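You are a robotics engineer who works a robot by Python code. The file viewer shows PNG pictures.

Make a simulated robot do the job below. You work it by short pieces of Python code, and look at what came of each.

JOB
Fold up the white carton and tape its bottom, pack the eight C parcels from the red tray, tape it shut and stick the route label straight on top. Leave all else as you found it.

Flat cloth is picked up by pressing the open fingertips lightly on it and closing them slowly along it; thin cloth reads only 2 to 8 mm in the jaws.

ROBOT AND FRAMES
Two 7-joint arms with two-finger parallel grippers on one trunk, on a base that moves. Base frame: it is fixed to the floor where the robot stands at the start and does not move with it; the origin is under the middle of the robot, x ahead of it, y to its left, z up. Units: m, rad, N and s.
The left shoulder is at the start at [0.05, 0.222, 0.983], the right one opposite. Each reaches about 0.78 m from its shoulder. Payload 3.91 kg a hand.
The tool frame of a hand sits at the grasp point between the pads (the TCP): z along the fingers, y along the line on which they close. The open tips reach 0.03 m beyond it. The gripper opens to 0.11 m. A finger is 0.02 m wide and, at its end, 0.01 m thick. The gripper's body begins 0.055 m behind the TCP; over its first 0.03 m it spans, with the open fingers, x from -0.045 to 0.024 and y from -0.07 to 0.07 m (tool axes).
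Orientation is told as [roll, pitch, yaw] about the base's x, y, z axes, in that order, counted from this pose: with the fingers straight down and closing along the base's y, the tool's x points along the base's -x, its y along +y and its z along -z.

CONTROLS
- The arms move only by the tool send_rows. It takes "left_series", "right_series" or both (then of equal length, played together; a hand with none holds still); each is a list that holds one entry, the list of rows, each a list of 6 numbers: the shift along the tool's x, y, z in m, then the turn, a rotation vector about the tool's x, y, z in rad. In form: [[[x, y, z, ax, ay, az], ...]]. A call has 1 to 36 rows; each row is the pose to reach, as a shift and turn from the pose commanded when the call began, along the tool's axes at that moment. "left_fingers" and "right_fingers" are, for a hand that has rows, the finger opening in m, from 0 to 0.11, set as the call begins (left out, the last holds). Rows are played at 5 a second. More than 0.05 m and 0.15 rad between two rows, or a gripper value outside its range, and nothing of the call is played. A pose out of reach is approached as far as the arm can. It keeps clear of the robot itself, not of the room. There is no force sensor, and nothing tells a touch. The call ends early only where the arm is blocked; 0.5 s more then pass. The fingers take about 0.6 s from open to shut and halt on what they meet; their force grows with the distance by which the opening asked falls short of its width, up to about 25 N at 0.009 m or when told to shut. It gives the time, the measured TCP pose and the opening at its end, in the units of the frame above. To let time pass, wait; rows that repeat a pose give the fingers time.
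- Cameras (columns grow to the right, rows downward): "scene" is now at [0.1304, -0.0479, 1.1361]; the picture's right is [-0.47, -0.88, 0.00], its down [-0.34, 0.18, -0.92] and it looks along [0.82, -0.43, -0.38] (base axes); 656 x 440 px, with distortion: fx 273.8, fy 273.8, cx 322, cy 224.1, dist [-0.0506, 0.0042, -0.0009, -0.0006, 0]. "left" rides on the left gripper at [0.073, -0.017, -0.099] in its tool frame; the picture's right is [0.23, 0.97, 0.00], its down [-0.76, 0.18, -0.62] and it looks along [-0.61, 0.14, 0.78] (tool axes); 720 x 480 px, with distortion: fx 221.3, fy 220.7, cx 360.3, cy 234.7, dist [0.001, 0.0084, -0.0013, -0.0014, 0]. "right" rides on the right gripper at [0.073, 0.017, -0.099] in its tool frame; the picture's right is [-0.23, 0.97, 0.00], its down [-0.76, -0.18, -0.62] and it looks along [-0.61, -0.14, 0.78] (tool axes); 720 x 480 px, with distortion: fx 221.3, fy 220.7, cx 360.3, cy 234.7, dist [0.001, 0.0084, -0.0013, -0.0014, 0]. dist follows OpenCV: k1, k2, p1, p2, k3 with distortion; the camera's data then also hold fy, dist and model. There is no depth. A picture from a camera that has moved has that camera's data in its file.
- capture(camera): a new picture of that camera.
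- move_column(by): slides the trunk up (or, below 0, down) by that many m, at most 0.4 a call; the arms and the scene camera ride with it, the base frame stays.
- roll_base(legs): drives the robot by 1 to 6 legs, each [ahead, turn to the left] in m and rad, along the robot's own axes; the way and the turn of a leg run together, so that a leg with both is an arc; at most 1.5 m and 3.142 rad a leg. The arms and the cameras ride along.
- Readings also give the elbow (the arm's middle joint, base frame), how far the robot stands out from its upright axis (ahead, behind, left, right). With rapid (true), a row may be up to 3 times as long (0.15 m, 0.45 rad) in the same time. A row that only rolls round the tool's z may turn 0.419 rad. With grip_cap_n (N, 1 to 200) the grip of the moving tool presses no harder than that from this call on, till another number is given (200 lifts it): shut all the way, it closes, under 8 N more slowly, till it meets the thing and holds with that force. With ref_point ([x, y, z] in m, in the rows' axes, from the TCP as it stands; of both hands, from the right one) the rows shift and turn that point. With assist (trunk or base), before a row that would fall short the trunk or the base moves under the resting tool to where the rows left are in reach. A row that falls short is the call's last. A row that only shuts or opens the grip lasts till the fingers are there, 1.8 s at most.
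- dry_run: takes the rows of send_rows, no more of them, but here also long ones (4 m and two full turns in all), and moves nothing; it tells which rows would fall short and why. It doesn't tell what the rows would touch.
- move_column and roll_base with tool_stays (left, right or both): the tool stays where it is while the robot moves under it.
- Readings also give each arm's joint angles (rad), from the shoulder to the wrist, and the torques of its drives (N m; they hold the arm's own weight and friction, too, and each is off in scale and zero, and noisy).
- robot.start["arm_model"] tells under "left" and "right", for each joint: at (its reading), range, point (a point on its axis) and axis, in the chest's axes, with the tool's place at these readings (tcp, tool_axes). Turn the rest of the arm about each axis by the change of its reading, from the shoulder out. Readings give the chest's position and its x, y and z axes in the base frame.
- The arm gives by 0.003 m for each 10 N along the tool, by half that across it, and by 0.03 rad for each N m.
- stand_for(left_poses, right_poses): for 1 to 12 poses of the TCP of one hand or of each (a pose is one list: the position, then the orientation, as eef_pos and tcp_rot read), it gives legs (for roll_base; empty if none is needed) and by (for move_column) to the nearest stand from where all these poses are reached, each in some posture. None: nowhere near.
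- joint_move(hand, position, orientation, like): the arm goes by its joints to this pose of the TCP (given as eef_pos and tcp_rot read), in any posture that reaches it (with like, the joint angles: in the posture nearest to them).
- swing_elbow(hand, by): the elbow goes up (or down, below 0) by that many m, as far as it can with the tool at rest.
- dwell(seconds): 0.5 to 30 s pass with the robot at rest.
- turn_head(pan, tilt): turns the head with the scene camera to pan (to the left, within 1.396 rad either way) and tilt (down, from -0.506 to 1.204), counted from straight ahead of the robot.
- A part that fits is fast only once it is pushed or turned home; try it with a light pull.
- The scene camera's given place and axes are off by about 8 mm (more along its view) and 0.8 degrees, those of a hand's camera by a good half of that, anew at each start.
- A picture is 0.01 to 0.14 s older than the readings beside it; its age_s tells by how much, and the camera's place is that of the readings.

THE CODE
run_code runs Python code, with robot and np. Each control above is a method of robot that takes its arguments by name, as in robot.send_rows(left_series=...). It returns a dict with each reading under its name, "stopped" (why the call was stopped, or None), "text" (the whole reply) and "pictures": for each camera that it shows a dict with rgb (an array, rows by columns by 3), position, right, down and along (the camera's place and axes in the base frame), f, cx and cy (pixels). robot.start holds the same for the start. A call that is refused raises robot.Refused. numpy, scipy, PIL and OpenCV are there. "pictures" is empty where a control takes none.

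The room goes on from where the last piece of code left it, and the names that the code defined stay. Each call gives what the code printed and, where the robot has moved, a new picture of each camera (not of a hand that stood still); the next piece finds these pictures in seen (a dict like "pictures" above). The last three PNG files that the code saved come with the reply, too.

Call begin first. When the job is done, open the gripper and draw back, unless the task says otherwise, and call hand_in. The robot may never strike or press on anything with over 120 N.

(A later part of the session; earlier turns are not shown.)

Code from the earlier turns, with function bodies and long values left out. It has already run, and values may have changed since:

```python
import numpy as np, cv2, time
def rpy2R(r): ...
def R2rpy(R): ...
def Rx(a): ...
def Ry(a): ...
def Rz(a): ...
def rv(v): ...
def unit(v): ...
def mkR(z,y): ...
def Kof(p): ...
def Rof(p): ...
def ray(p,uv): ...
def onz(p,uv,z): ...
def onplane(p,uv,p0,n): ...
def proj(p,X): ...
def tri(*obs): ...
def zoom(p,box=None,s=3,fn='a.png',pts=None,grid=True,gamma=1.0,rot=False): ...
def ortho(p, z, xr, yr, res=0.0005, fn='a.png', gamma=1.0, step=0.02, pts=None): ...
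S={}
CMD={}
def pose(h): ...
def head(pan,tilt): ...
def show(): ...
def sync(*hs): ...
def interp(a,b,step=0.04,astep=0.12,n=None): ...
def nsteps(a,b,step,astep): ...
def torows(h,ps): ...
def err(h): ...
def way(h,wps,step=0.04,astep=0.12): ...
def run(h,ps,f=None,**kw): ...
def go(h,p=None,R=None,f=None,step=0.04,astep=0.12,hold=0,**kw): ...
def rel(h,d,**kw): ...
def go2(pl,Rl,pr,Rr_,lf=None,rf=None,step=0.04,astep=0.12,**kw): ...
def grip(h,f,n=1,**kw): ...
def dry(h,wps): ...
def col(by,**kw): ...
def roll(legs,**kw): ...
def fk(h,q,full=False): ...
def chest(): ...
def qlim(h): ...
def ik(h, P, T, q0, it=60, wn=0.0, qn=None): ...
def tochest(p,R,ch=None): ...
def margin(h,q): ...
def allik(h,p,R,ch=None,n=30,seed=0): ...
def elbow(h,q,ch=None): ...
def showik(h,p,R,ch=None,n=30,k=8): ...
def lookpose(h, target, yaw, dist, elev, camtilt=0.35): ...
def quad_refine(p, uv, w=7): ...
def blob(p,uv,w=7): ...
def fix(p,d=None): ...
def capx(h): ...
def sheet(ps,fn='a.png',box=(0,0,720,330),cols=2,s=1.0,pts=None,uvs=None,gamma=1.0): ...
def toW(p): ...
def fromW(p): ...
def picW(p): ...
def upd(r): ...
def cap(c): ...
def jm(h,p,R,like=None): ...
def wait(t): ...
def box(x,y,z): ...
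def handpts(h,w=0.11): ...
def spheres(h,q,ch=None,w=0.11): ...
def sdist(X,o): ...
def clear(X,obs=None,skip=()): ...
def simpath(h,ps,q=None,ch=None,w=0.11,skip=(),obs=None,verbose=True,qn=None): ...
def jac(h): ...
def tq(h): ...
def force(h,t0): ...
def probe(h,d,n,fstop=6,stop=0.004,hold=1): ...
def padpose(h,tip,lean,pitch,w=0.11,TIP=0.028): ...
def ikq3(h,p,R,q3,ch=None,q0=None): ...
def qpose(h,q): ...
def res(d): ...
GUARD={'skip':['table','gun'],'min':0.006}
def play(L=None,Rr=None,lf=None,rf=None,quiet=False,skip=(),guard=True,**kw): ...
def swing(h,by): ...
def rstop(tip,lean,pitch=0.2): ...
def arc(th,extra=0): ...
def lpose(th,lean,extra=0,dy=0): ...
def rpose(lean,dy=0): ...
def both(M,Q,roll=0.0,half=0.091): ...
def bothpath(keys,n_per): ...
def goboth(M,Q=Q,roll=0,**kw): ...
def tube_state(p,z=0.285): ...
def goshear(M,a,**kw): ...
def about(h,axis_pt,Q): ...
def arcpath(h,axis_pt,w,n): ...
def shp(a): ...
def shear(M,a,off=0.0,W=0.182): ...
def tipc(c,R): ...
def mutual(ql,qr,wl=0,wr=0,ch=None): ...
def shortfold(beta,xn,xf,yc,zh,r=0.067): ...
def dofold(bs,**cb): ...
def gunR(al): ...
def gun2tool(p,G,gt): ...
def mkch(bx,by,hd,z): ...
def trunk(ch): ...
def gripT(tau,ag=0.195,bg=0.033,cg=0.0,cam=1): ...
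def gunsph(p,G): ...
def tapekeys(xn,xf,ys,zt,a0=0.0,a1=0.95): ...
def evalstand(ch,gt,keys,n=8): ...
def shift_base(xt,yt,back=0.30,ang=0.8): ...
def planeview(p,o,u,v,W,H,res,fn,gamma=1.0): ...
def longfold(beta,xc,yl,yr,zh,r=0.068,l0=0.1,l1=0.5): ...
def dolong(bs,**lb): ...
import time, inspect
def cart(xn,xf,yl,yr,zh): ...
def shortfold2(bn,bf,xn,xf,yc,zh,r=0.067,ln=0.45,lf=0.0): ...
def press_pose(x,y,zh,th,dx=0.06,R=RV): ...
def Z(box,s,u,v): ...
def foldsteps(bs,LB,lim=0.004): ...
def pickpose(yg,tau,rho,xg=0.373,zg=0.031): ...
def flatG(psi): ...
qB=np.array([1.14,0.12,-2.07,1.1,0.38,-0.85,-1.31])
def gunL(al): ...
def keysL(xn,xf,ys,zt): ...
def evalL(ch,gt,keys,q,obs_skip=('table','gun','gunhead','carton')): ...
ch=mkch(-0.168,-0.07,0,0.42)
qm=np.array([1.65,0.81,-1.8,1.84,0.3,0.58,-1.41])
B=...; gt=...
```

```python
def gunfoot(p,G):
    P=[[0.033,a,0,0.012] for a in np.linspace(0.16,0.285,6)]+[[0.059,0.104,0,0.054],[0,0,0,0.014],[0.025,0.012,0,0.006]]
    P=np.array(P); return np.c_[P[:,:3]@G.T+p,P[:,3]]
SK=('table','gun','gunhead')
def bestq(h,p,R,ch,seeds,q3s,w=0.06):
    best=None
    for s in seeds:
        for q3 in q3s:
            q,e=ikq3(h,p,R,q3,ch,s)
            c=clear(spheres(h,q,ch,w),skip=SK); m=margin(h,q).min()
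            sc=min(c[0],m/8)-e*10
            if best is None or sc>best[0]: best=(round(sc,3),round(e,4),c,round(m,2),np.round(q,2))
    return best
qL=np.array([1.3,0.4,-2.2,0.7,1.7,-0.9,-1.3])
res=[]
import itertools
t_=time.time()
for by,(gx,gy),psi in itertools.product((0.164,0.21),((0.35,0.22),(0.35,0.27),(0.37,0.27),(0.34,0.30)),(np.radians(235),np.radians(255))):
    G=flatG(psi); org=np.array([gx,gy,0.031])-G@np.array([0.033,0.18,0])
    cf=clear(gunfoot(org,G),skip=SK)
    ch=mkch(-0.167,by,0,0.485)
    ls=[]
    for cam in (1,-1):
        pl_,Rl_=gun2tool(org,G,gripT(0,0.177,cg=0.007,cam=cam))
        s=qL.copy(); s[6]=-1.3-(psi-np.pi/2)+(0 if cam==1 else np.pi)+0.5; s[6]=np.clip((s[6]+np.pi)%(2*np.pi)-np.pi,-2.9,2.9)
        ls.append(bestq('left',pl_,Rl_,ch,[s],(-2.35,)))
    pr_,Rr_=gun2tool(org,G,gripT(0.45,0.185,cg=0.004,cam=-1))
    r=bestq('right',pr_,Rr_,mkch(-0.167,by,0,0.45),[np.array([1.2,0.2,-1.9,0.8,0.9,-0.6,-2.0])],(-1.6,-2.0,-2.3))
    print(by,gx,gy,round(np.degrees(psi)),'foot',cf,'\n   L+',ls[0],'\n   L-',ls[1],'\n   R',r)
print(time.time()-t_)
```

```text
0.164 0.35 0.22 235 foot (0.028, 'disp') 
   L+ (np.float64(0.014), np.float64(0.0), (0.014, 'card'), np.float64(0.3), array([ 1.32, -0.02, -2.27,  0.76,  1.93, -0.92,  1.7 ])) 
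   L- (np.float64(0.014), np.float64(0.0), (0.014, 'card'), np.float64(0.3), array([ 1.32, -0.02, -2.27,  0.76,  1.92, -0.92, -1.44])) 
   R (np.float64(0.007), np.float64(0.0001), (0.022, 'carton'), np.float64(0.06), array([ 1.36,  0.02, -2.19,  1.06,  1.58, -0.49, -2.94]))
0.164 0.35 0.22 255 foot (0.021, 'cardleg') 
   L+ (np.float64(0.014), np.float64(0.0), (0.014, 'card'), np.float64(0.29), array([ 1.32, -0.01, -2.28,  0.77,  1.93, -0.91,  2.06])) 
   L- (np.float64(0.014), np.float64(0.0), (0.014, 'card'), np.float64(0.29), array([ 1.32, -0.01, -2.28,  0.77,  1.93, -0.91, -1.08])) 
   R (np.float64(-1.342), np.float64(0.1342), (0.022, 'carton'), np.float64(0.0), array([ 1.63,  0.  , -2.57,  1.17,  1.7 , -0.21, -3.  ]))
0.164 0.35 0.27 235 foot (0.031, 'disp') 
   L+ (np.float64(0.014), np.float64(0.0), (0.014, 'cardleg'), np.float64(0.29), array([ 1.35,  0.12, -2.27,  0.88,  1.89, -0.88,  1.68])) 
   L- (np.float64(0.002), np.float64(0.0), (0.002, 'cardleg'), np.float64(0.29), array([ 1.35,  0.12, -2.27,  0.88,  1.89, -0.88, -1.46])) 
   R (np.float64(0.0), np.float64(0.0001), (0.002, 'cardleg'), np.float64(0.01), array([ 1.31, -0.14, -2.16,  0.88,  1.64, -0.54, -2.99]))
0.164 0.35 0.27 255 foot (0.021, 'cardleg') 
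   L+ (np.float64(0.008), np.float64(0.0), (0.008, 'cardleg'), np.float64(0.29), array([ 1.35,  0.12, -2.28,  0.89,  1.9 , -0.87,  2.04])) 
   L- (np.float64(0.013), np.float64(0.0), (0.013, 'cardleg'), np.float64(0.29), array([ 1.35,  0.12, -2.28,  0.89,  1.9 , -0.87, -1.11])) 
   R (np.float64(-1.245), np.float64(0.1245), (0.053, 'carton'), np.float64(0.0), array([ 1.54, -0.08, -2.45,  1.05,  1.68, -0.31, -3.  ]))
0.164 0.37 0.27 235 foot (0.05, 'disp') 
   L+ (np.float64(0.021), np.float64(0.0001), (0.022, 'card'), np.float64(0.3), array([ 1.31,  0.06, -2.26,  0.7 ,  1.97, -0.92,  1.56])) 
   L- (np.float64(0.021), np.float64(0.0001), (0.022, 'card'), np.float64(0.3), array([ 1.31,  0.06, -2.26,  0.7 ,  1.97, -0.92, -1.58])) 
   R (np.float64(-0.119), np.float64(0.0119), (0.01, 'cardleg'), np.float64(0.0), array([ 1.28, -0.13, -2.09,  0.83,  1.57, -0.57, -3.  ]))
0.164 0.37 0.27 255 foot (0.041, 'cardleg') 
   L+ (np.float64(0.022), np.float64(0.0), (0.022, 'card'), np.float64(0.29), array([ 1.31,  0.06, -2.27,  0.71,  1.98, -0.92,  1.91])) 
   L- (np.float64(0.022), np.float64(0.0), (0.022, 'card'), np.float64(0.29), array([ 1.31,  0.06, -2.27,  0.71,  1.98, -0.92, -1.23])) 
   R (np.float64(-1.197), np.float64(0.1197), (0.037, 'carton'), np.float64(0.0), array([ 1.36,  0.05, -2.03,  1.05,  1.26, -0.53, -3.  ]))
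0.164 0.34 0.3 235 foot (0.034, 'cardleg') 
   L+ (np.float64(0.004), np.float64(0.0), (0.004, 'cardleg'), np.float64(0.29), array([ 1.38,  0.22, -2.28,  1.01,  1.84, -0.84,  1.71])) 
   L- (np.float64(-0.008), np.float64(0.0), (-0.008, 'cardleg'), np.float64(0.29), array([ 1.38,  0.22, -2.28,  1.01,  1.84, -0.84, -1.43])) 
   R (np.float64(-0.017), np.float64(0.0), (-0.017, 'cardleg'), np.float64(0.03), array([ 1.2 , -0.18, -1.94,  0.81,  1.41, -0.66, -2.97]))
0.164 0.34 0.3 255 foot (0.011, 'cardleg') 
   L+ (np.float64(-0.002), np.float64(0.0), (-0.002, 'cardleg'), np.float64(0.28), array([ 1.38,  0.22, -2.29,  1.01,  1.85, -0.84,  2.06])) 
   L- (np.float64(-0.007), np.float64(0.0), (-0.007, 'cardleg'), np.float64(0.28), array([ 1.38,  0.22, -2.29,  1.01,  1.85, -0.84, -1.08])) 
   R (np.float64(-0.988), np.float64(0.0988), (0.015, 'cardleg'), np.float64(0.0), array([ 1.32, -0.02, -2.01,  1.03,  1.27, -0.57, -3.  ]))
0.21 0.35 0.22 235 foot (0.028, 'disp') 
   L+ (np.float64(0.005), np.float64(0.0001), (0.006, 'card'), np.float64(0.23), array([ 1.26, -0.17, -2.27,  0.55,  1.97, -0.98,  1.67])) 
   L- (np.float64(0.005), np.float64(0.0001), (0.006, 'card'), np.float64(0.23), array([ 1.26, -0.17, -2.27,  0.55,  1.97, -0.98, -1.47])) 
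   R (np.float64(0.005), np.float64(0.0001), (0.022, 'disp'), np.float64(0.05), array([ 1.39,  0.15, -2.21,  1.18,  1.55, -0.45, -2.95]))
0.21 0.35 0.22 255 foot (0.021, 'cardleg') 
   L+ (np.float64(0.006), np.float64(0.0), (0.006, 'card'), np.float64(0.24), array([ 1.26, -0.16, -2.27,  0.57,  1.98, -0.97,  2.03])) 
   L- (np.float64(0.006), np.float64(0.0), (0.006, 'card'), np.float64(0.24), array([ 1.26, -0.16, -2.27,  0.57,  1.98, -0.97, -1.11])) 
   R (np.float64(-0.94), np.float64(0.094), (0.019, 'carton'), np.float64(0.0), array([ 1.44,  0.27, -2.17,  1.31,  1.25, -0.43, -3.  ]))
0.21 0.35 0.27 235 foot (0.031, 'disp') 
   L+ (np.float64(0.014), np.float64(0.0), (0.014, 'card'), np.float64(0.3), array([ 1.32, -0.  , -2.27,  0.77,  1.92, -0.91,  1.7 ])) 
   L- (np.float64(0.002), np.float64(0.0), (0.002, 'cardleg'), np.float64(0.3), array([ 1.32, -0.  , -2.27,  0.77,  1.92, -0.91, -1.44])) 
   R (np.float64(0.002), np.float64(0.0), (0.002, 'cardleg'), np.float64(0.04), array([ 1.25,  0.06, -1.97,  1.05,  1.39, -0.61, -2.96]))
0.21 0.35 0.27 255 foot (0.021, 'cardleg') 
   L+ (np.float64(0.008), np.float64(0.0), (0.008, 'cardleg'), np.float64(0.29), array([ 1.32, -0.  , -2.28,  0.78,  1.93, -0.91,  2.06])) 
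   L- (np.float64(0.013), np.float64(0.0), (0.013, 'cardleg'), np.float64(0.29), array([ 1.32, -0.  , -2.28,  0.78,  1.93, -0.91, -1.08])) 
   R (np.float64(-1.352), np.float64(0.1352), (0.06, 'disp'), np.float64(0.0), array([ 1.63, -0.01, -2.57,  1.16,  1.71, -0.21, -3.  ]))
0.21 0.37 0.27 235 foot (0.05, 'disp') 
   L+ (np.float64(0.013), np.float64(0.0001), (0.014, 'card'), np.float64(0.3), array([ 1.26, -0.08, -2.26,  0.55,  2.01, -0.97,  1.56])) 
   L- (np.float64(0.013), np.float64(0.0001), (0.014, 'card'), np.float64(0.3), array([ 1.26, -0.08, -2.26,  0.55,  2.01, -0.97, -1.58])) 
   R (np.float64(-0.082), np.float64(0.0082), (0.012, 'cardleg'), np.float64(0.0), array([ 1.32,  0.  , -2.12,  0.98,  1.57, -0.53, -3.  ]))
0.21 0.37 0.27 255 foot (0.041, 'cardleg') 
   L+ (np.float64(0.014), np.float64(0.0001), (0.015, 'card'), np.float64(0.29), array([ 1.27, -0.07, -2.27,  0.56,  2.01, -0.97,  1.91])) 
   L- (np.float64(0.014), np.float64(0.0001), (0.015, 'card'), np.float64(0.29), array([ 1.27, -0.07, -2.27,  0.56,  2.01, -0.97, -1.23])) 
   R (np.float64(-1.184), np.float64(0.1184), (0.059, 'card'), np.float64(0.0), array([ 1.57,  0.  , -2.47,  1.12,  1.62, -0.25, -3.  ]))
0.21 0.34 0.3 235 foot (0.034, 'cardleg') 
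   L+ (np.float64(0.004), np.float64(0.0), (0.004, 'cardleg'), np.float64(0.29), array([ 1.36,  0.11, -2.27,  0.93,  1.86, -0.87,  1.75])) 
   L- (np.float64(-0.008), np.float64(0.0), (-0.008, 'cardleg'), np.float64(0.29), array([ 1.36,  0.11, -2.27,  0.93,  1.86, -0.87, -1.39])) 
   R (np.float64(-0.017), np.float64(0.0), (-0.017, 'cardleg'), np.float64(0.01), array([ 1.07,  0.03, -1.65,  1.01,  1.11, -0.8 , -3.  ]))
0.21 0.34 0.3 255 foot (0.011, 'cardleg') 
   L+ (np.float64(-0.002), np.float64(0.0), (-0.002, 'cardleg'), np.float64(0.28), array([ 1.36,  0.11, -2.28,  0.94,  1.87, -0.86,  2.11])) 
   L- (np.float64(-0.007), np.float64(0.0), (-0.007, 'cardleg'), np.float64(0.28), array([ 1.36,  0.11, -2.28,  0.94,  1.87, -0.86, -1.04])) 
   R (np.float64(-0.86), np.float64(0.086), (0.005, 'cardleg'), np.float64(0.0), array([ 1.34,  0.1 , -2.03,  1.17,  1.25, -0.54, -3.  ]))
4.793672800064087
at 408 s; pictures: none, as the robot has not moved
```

```python
RLp=rpy2R([0,0,-np.pi/2])
pth=way('left',[((0.30,0.25,0.37),RLp),((0.373,0.47,0.33),RLp)])
simpath('left',pth,w=0.06)
run('left',pth)
show()
pl=capx('left'); ps=capx('scene')
zoom(pl,(180,0,560,260),4,'a.png',gamma=0.8)
```

```text
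left n 12 ikerr 0.000 margin 0.22 clear (0.072, 'card', 3) q [ 1.53  0.78 -1.39  1.24  1.49 -1.7  -1.11]
left at [0.3705 0.4713 0.3292] rpy [-0.003 -0.01  -1.57 ] err mm [-2.5  1.3 -0.8] rot [-0.01   0.003  0.001] w 0.0599
left [0.3705 0.4713 0.3292] [-0.003 -0.01  -1.57 ] w 0.0599 q [1.52, 0.785, -1.382, 1.248, 1.496, -1.702, -1.117] elb [0.1078 0.5808 0.4804]
right [ 0.198  -0.1746  0.3588] [ 0.003 -0.236  1.572] w 0.0598 q [1.333, 1.41, -1.124, 1.972, 1.82, -1.653, -0.981] elb [-0.0544 -0.3535  0.4823]
base [-0.1688  0.1652  0.    ] chest [-0.1684  0.1599  0.4893] travel [-0.483, 0.0] t 410.6
at 411 s; pictures: scene, left, a.png
```

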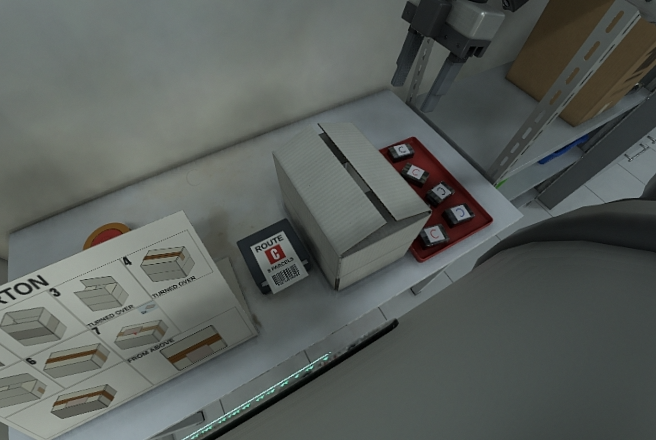

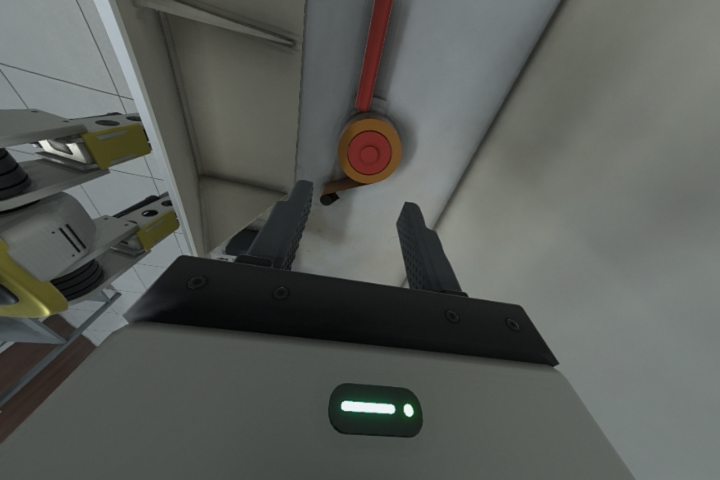

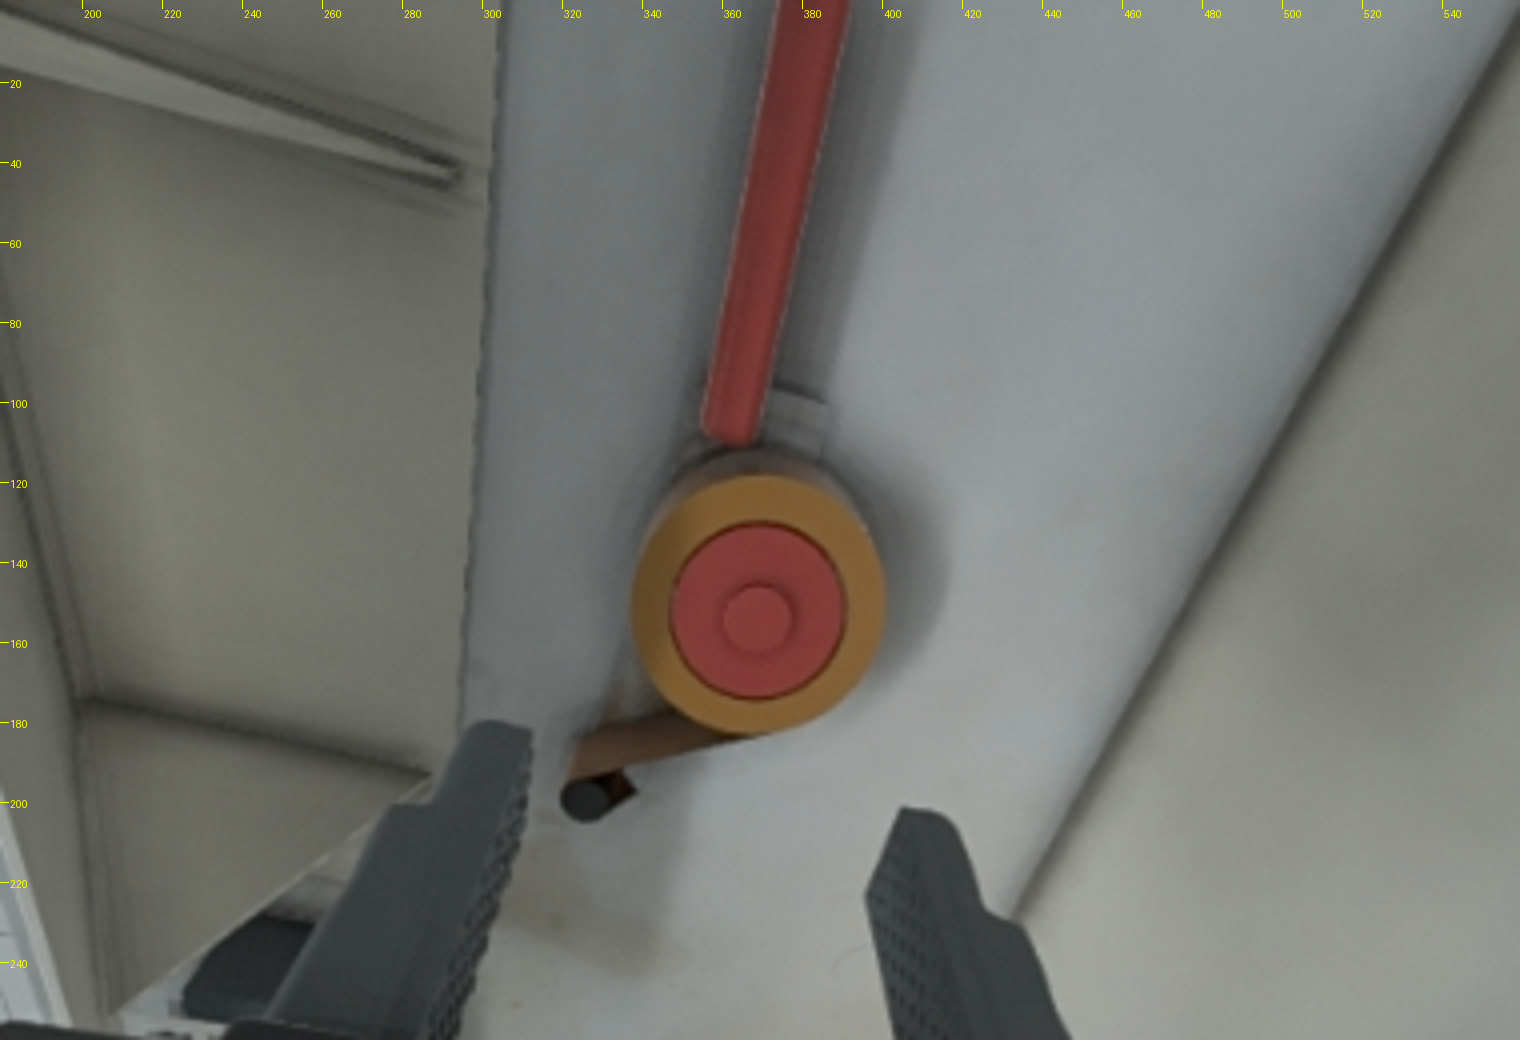

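```python
pg1=pl
swing('left',0.10)
pth=way('left',[((0.373,0.498,0.20),RLp)])
simpath('left',pth,w=0.06)
run('left',pth)
show()
pg2=capx('left')
a=ortho(pg1,0.044,(0.30,0.48),(0.29,0.64),0.0003,'a.png',gamma=0.8)
b=ortho(pg2,0.044,(0.30,0.48),(0.29,0.64),0.0003,'b.png',gamma=0.8)
```

```text
left q [2.044, 0.67, -2.318, 1.251, 2.077, -1.299, -1.201] elb [0.1071 0.5561 0.585 ] (0.085, 'card')
left n 4 ikerr 0.000 margin 0.22 clear (0.071, 'card', 3) q [ 1.77  0.66 -2.35  1.15  2.03 -1.07 -1.27]
left at [0.3697 0.4984 0.1977] rpy [ 0.    -0.005 -1.569] err mm [-3.3  0.4 -2.3] rot [-0.005 -0.     0.002] w 0.0599
left [0.3697 0.4984 0.1977] [ 0.    -0.005 -1.569] w 0.0599 q [1.66, 0.733, -2.126, 1.155, 1.855, -1.15, -1.23] elb [0.1138 0.5711 0.4994]
right [ 0.1979 -0.1747  0.3587] [ 0.003 -0.236  1.572] w 0.0598 q [1.412, 1.415, -1.213, 1.972, 1.829, -1.639, -0.986] elb [-0.0502 -0.3521  0.4842]
base [-0.1688  0.1652  0.    ] chest [-0.1682  0.1615  0.4888] travel [-0.483, 0.0] t 413.7
at 414 s; pictures: scene, left, a.png, b.png
```

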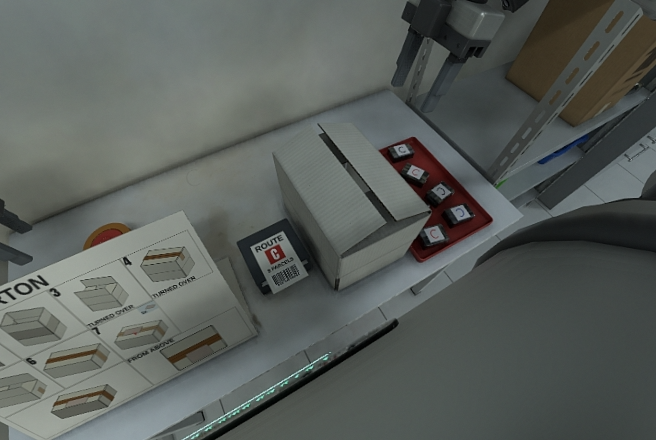

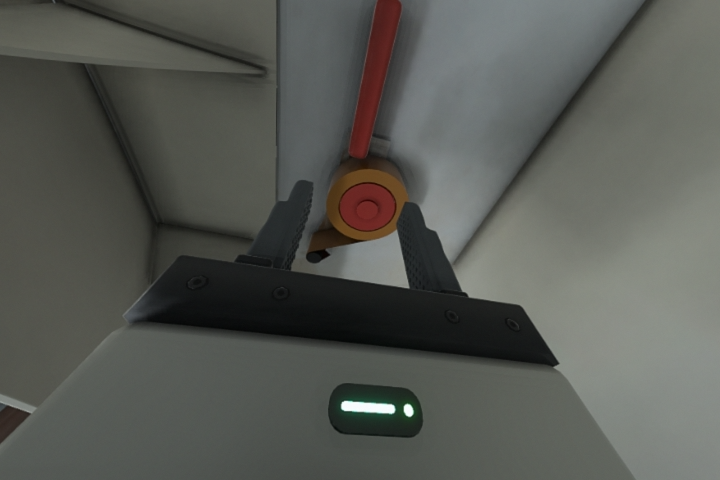

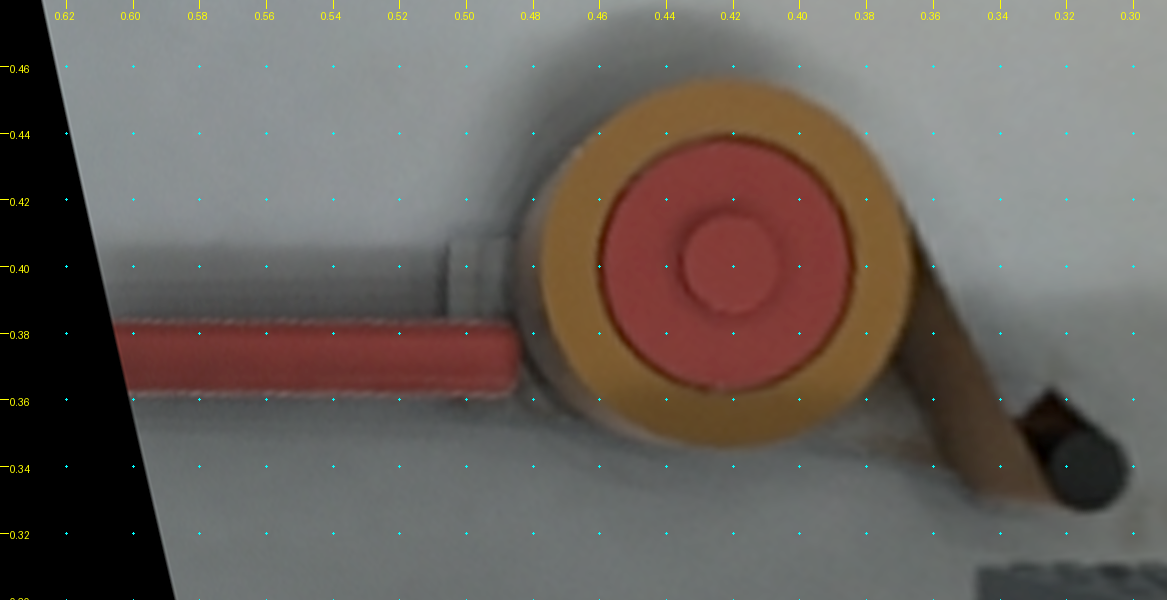

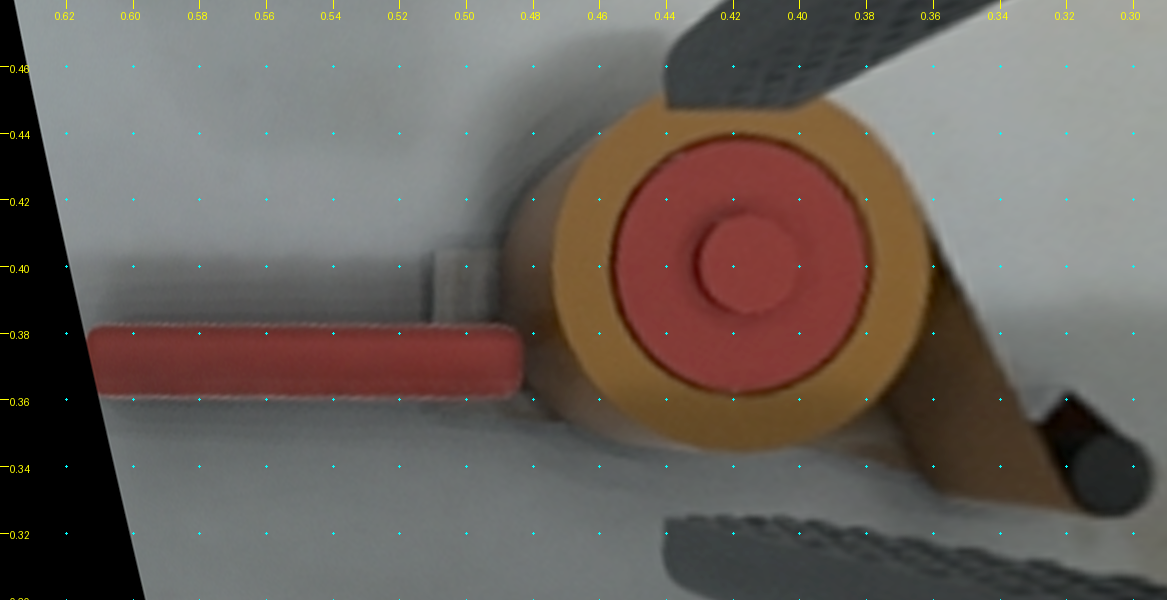

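```python
Rw=Rx(1.15)@rpy2R([0,0,np.pi/2])
pth=way('right',[((0.215,-0.06,0.32),Rw)])
simpath('right',pth,w=0.11)
run('right',pth,f=0.11)
swing('left',0.10)
pth=way('left',[((0.375,0.498,0.11),RLp)])
simpath('left',pth,w=0.06)
run('left',pth)
swing('left',0.10)
pr=capx('right'); 
zoom(pr,(260,140,460,280),7,'a.png',pts=proj(pr,[[0.227,0.203,0.265],[0.227,0.63,0.265],[0.227,0.53,0.265]]),gamma=0.7)
```

```text
right n 8 ikerr 0.000 margin 0.26 clear (0.044, 'carton', 7) q [ 1.07  1.36 -1.3   1.84  2.6  -1.05 -1.55]
right at [ 0.2145 -0.0597  0.321 ] rpy [ 0.002 -1.153  1.561] err mm [-0.5  0.3  1. ] rot [ 0.003  0.001 -0.008] w 0.1099
left q [1.834, 0.597, -2.541, 1.15, 2.21, -0.97, -1.335] elb [0.1325 0.5419 0.5395] (0.061, 'cardleg')
left n 3 ikerr 0.000 margin 0.03 clear (0.02, 'gun', 2) q [ 1.58  0.52 -2.5   0.94  2.24 -0.88 -1.4 ]
left at [0.3726 0.4979 0.107 ] rpy [-0.001 -0.006 -1.571] err mm [-2.4 -0.1 -3. ] rot [-0.006  0.001 -0.   ] w 0.0599
  near: left (0.018, 'gun')
left q [1.56, 0.541, -2.443, 0.944, 2.185, -0.888, -1.389] elb [0.1412 0.528  0.4686] (0.03, 'cardleg')
at 419 s; pictures: scene, right, left, a.png
```

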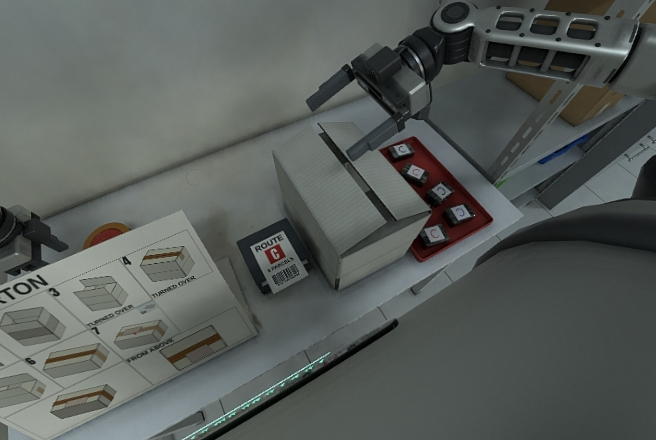

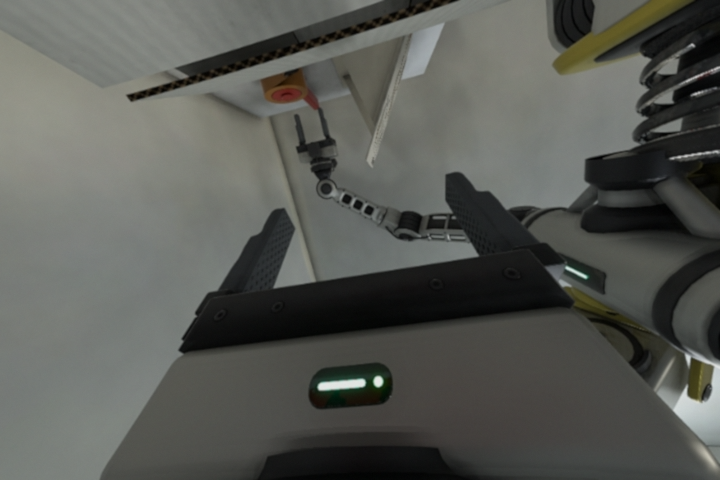

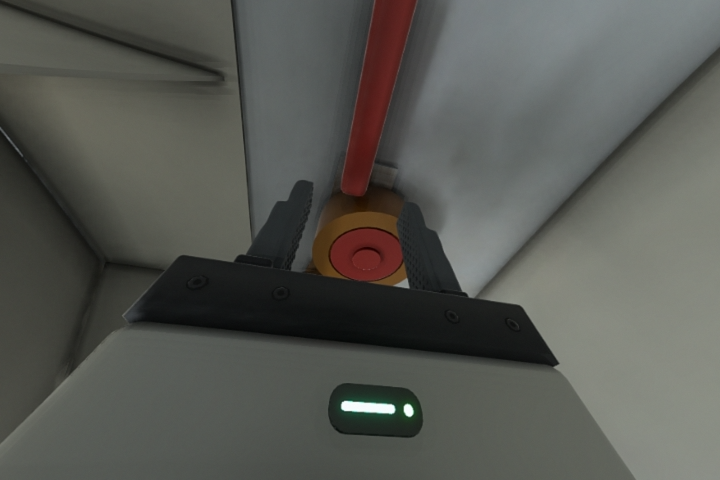

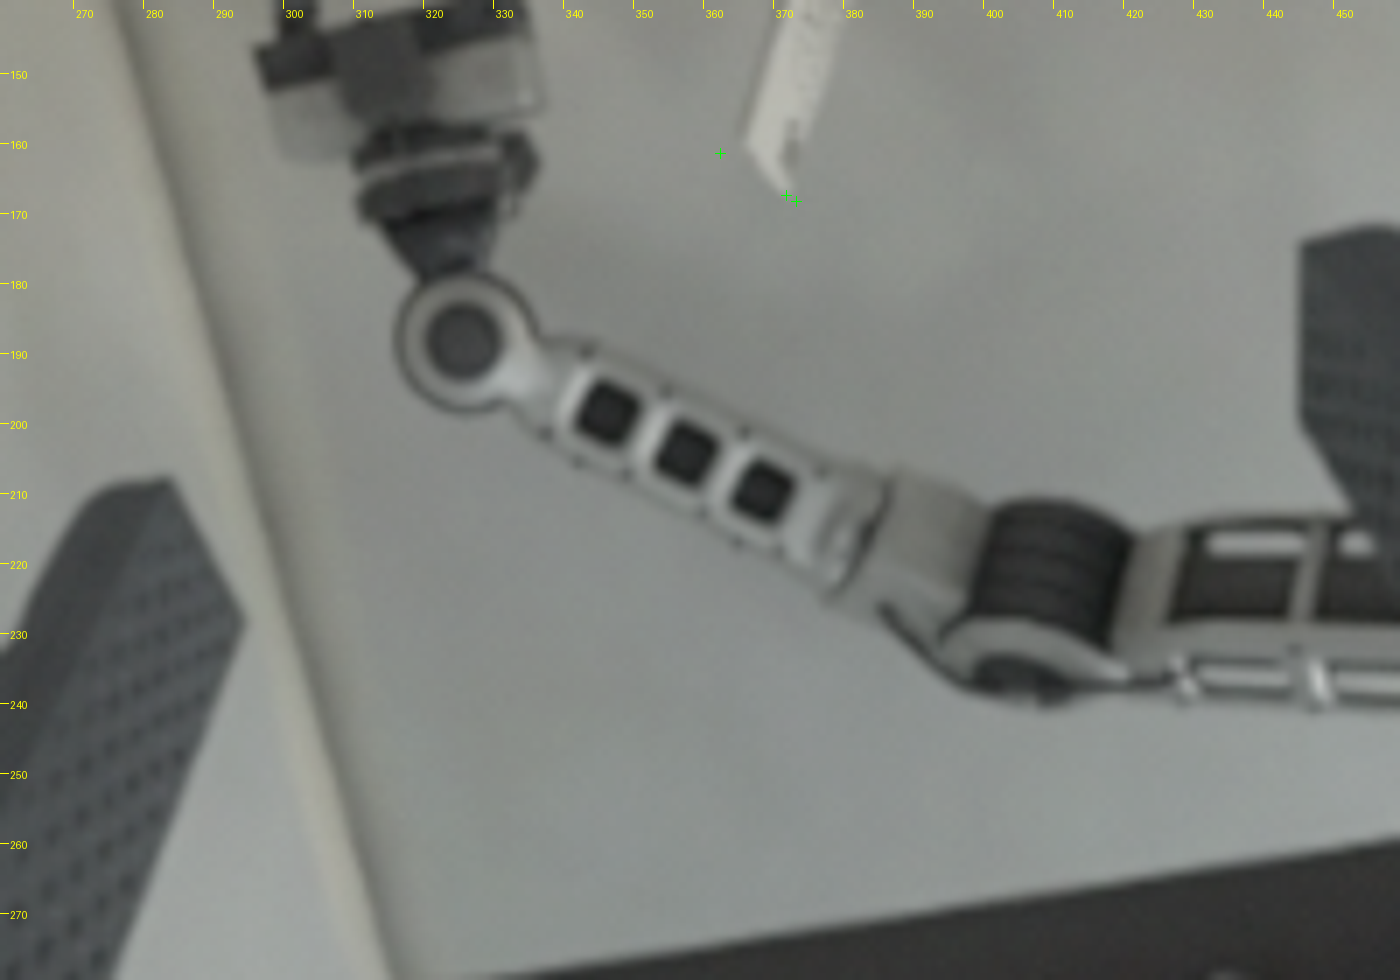

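```python
def exact(h,p,R=None,n=2,tol=0.0008,**kw):
    p=np.array(p,float); kw.setdefault('quiet',True)
    ok=go(h,p,R,**kw)
    for i in range(n):
        e=p-pose(h)[0]
        if not ok or np.linalg.norm(e)<tol: break
        kw2={k:v for k,v in kw.items() if k not in('f','hold')}
        ok=go(h,CMD[h][0]+0.8*e,None,**kw2)
    print(h,'at',pose(h)[0],np.array(S[h+'_tcp_rot']),'w',S[h+'_width'],'cmd',np.round(CMD[h][0],4))
    return ok
GUARD['skip']=['table','gun','gunhead']
go('left',(0.375,0.499,0.07),RLp,step=0.02)
exact('left',(0.372,0.499,0.037),RLp,step=0.015)
show()
pr=capx('right'); pl=capx('left')
zoom(pr,(240,60,440,240),6,'a.png',gamma=0.7,rot=True)
zoom(pl,(240,60,480,300),4,'b.png',gamma=0.7)
```

```text
left at [0.3737 0.4982 0.0692] rpy [ 0.    -0.006 -1.571] err mm [-1.3 -0.8 -0.8] rot [-0.006  0.    -0.   ] w 0.0599
left at [0.3735 0.4999 0.0387] [ 0.    -0.006 -1.571] w 0.0599 cmd [0.3739 0.5    0.0393]
left [0.3735 0.4999 0.0387] [ 0.    -0.006 -1.571] w 0.0599 q [1.265, 0.476, -2.169, 0.649, 2.044, -0.918, -1.477] elb [0.1349 0.5027 0.3956]
right [ 0.2143 -0.0601  0.3212] [ 0.001 -1.152  1.561] w 0.1099 q [1.012, 1.365, -1.236, 1.854, 2.588, -1.051, -1.532] elb [-0.0486 -0.3488  0.4517]
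base [-0.1688  0.1652  0.    ] chest [-0.169   0.1615  0.4881] travel [-0.483, 0.0] t 421.8
at 422 s; pictures: scene, left, a.png, b.png
```

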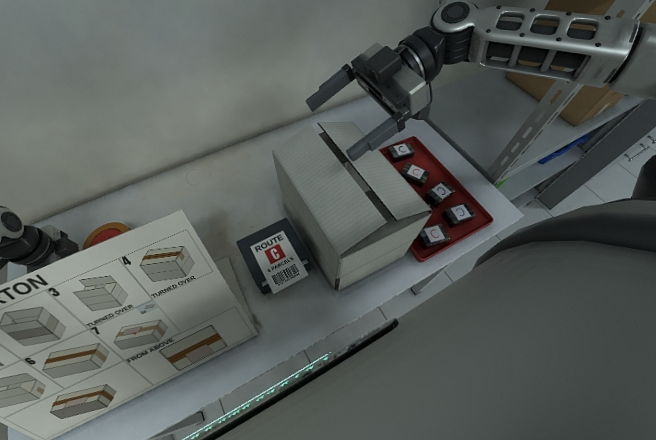

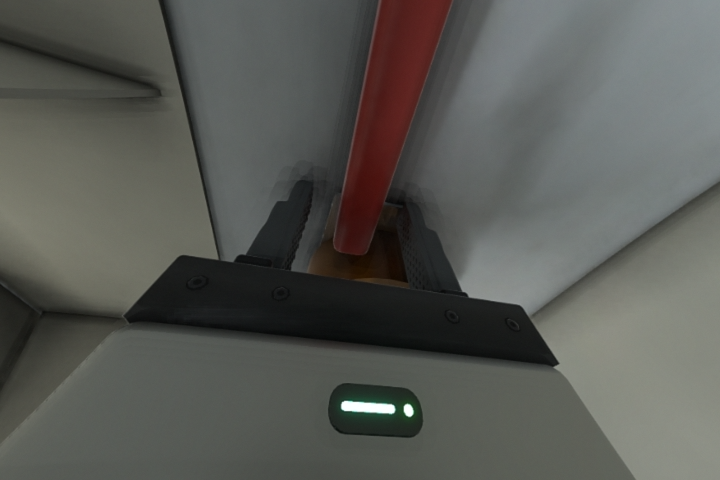

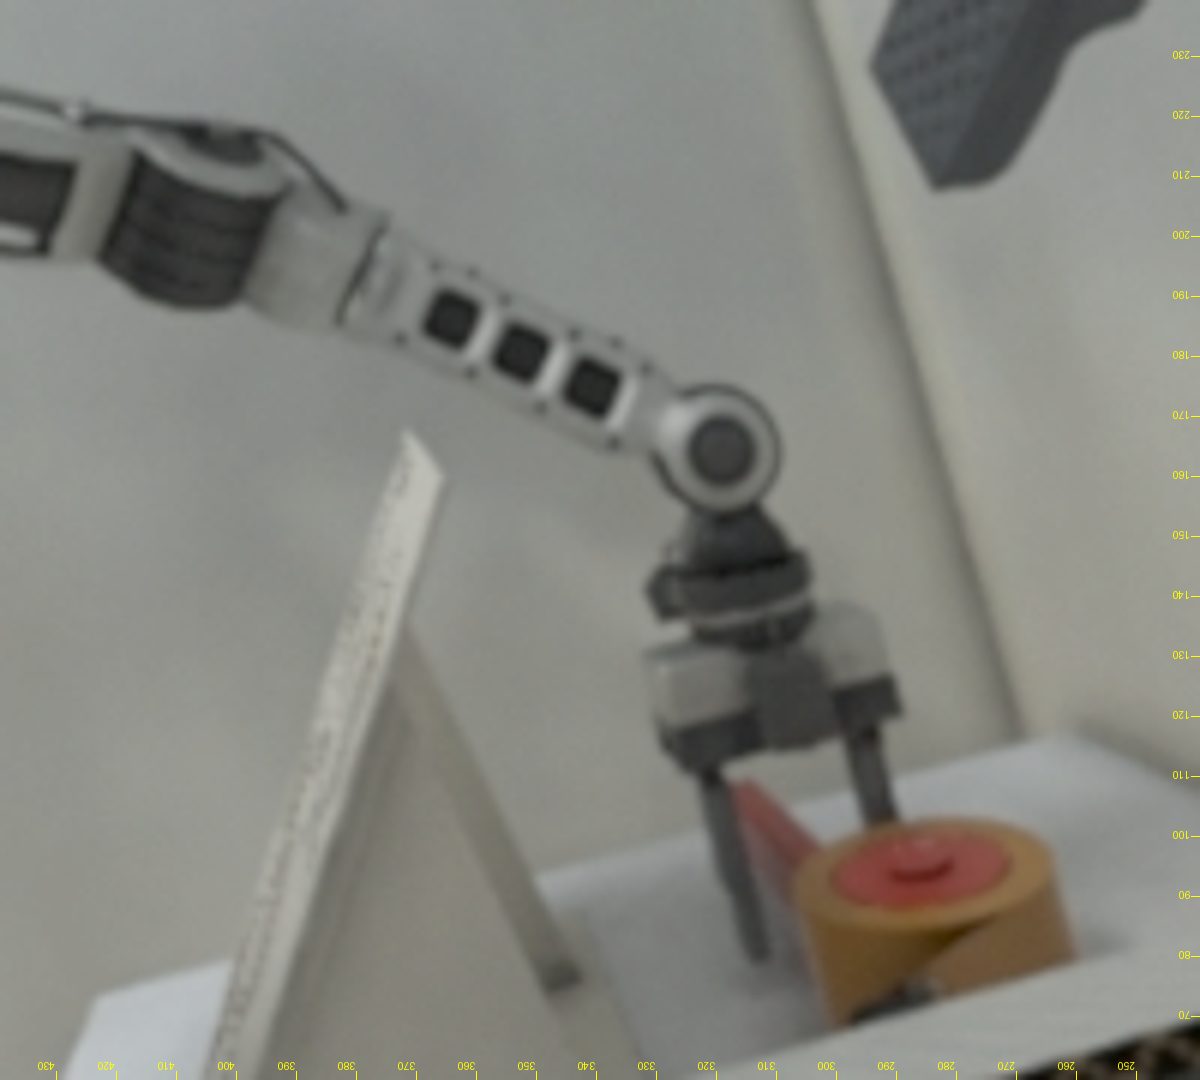

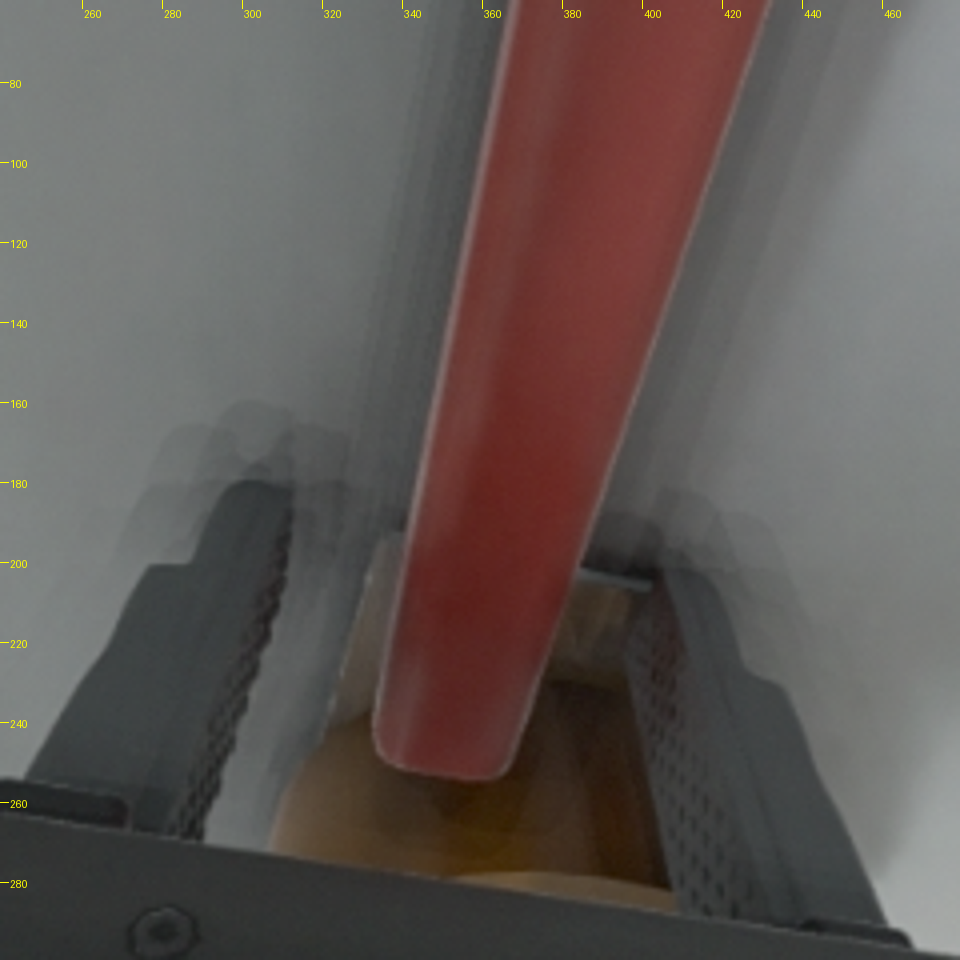

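```python
HOME_CMD=(CMD['left'][0].copy(),CMD['left'][1].copy())
grip('left',0.0,n=5)
HOME_MEAS=pose('left'); print(HOME_MEAS)
pl0=capx('left'); t0=tq('left')
rel('left',(0,0,0.025),step=0.008,hold=2)
print(force('left',t0),S['left_width'])
pl=capx('left'); pr=capx('right')
sheet([pl0,pl],'a.png',box=(240,0,480,300),s=3,gamma=0.7)
zoom(pr,(240,60,440,240),5,'b.png',gamma=0.7,rot=True)
```

```text
left at [0.3735 0.4999 0.0387] rpy [ 0.001 -0.005 -1.573] err mm [-0.4 -0.1 -0.6] rot [-0.005 -0.001 -0.002] w 0.0221
  near: left (0.011, 'card')
(array([0.3735, 0.4999, 0.0387]), array([[ 0.0022,  1.    ,  0.001 ],
       [ 1.    , -0.0022, -0.005 ],
       [-0.005 ,  0.001 , -1.    ]]))
left at [0.3724 0.4985 0.0613] rpy [-0.001 -0.004 -1.57 ] err mm [-1.5 -1.5 -3. ] rot [-0.004  0.001  0.001] w 0.0221
[-1.2658  1.152  -3.033 ] 0.0221
at 425 s; pictures: scene, left, a.png, b.png
```

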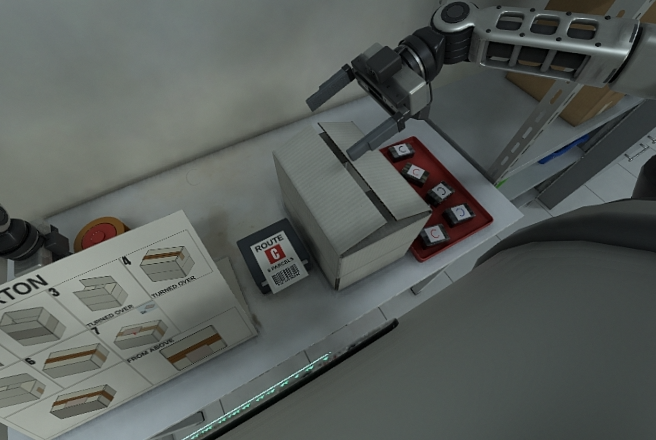

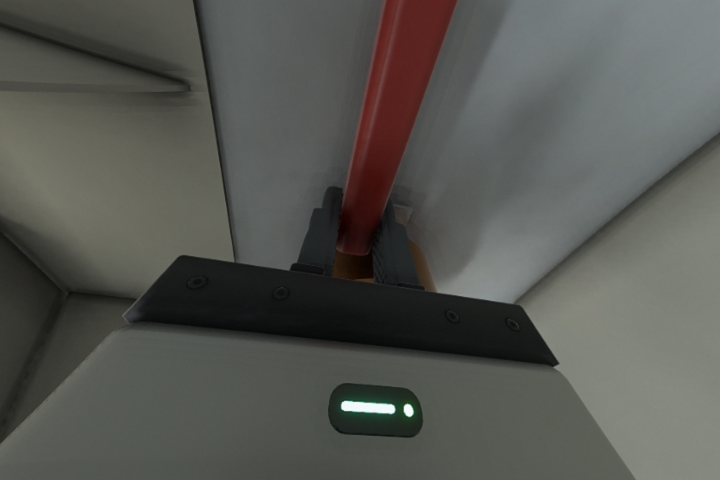

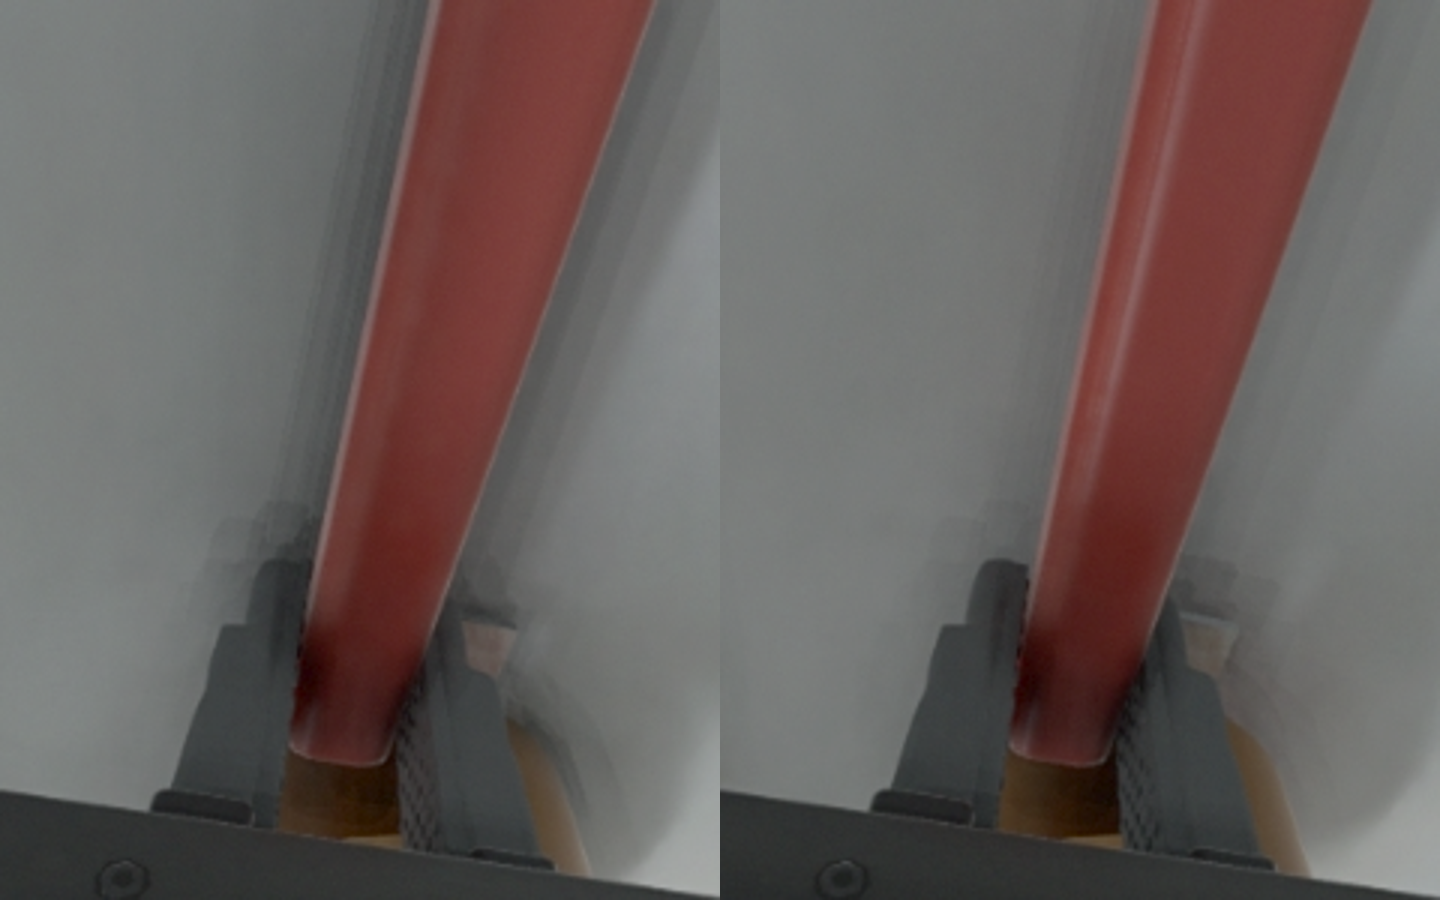

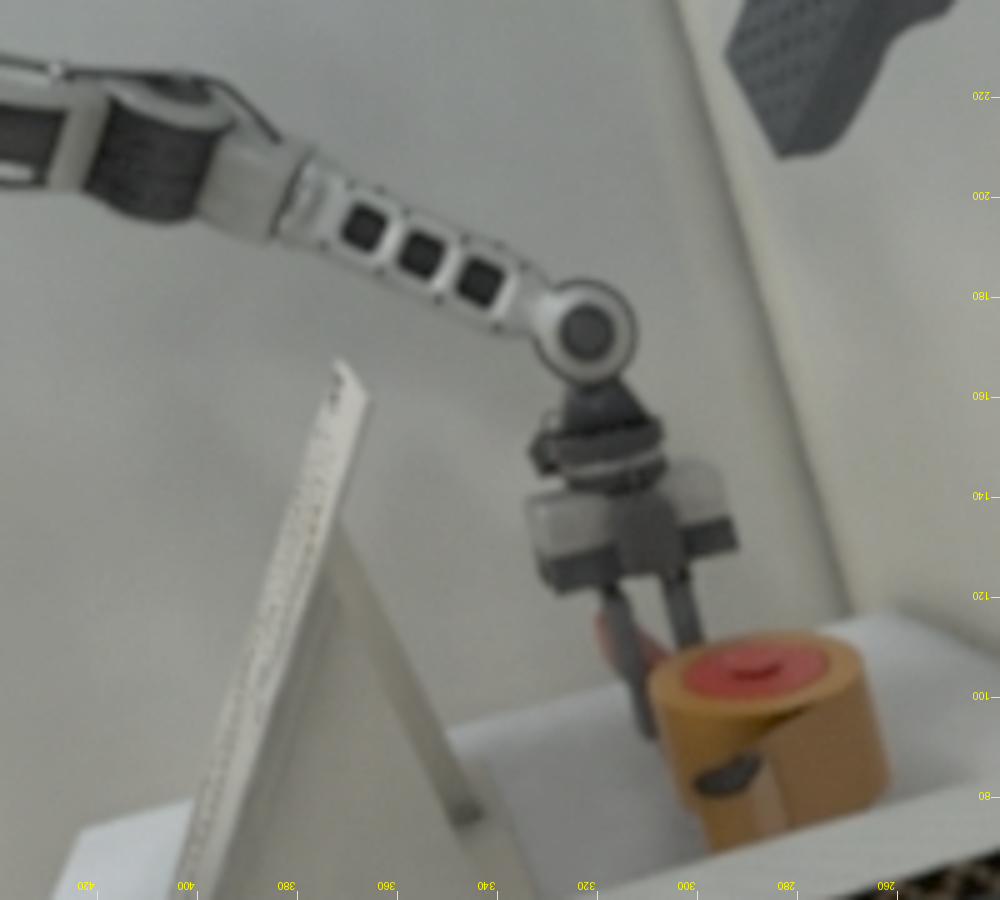

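```python
GT_L=(np.array([0.3735-0.339,0.4999-0.322,0.0387-0.031]),flatG(np.pi/2).T@HOME_MEAS[1])
def tool2gun(h,gt):
    p,R=pose(h); G=R@gt[1].T; return p-G@gt[0],G
go('left',(0.374,0.499,0.20),RLp,step=0.025)
go('left',(0.374,0.499,0.37),RLp,step=0.03)
go('right',(0.20,-0.10,0.39),Rw)
go('left',(0.26,0.19,0.37),RLp,step=0.03)
print(tool2gun('left',GT_L))
pr=capx('right'); ps=capx('scene')
zoom(pr,(200,20,520,260),4,'a.png',gamma=0.7,rot=True)
zoom(ps,(150,0,450,200),5,'b.png',gamma=0.7)
```

```text
left at [0.3734 0.4997 0.1985] rpy [-0.001 -0.004 -1.57 ] err mm [-0.6  0.7 -1.5] rot [-0.004  0.001  0.001] w 0.0221
left at [0.373  0.5005 0.3681] rpy [-0.001 -0.004 -1.57 ] err mm [-1.   1.5 -1.9] rot [-0.004  0.001  0.001] w 0.0221
right at [ 0.1993 -0.101   0.39  ] rpy [ 0.005 -1.149  1.565] err mm [-0.7 -1.   0. ] rot [-0.001  0.002 -0.001] w 0.1099
left at [0.2585 0.1918 0.3693] rpy [ 0.001 -0.004 -1.57 ] err mm [-1.5  1.8 -0.7] rot [-0.004 -0.001  0.001] w 0.0221
(array([0.2245, 0.0138, 0.3614]), array([[ 1.   , -0.003,  0.   ],
       [ 0.003,  1.   , -0.001],
       [ 0.   ,  0.001,  1.   ]]))
at 432 s; pictures: scene, right, left, a.png, b.png
```

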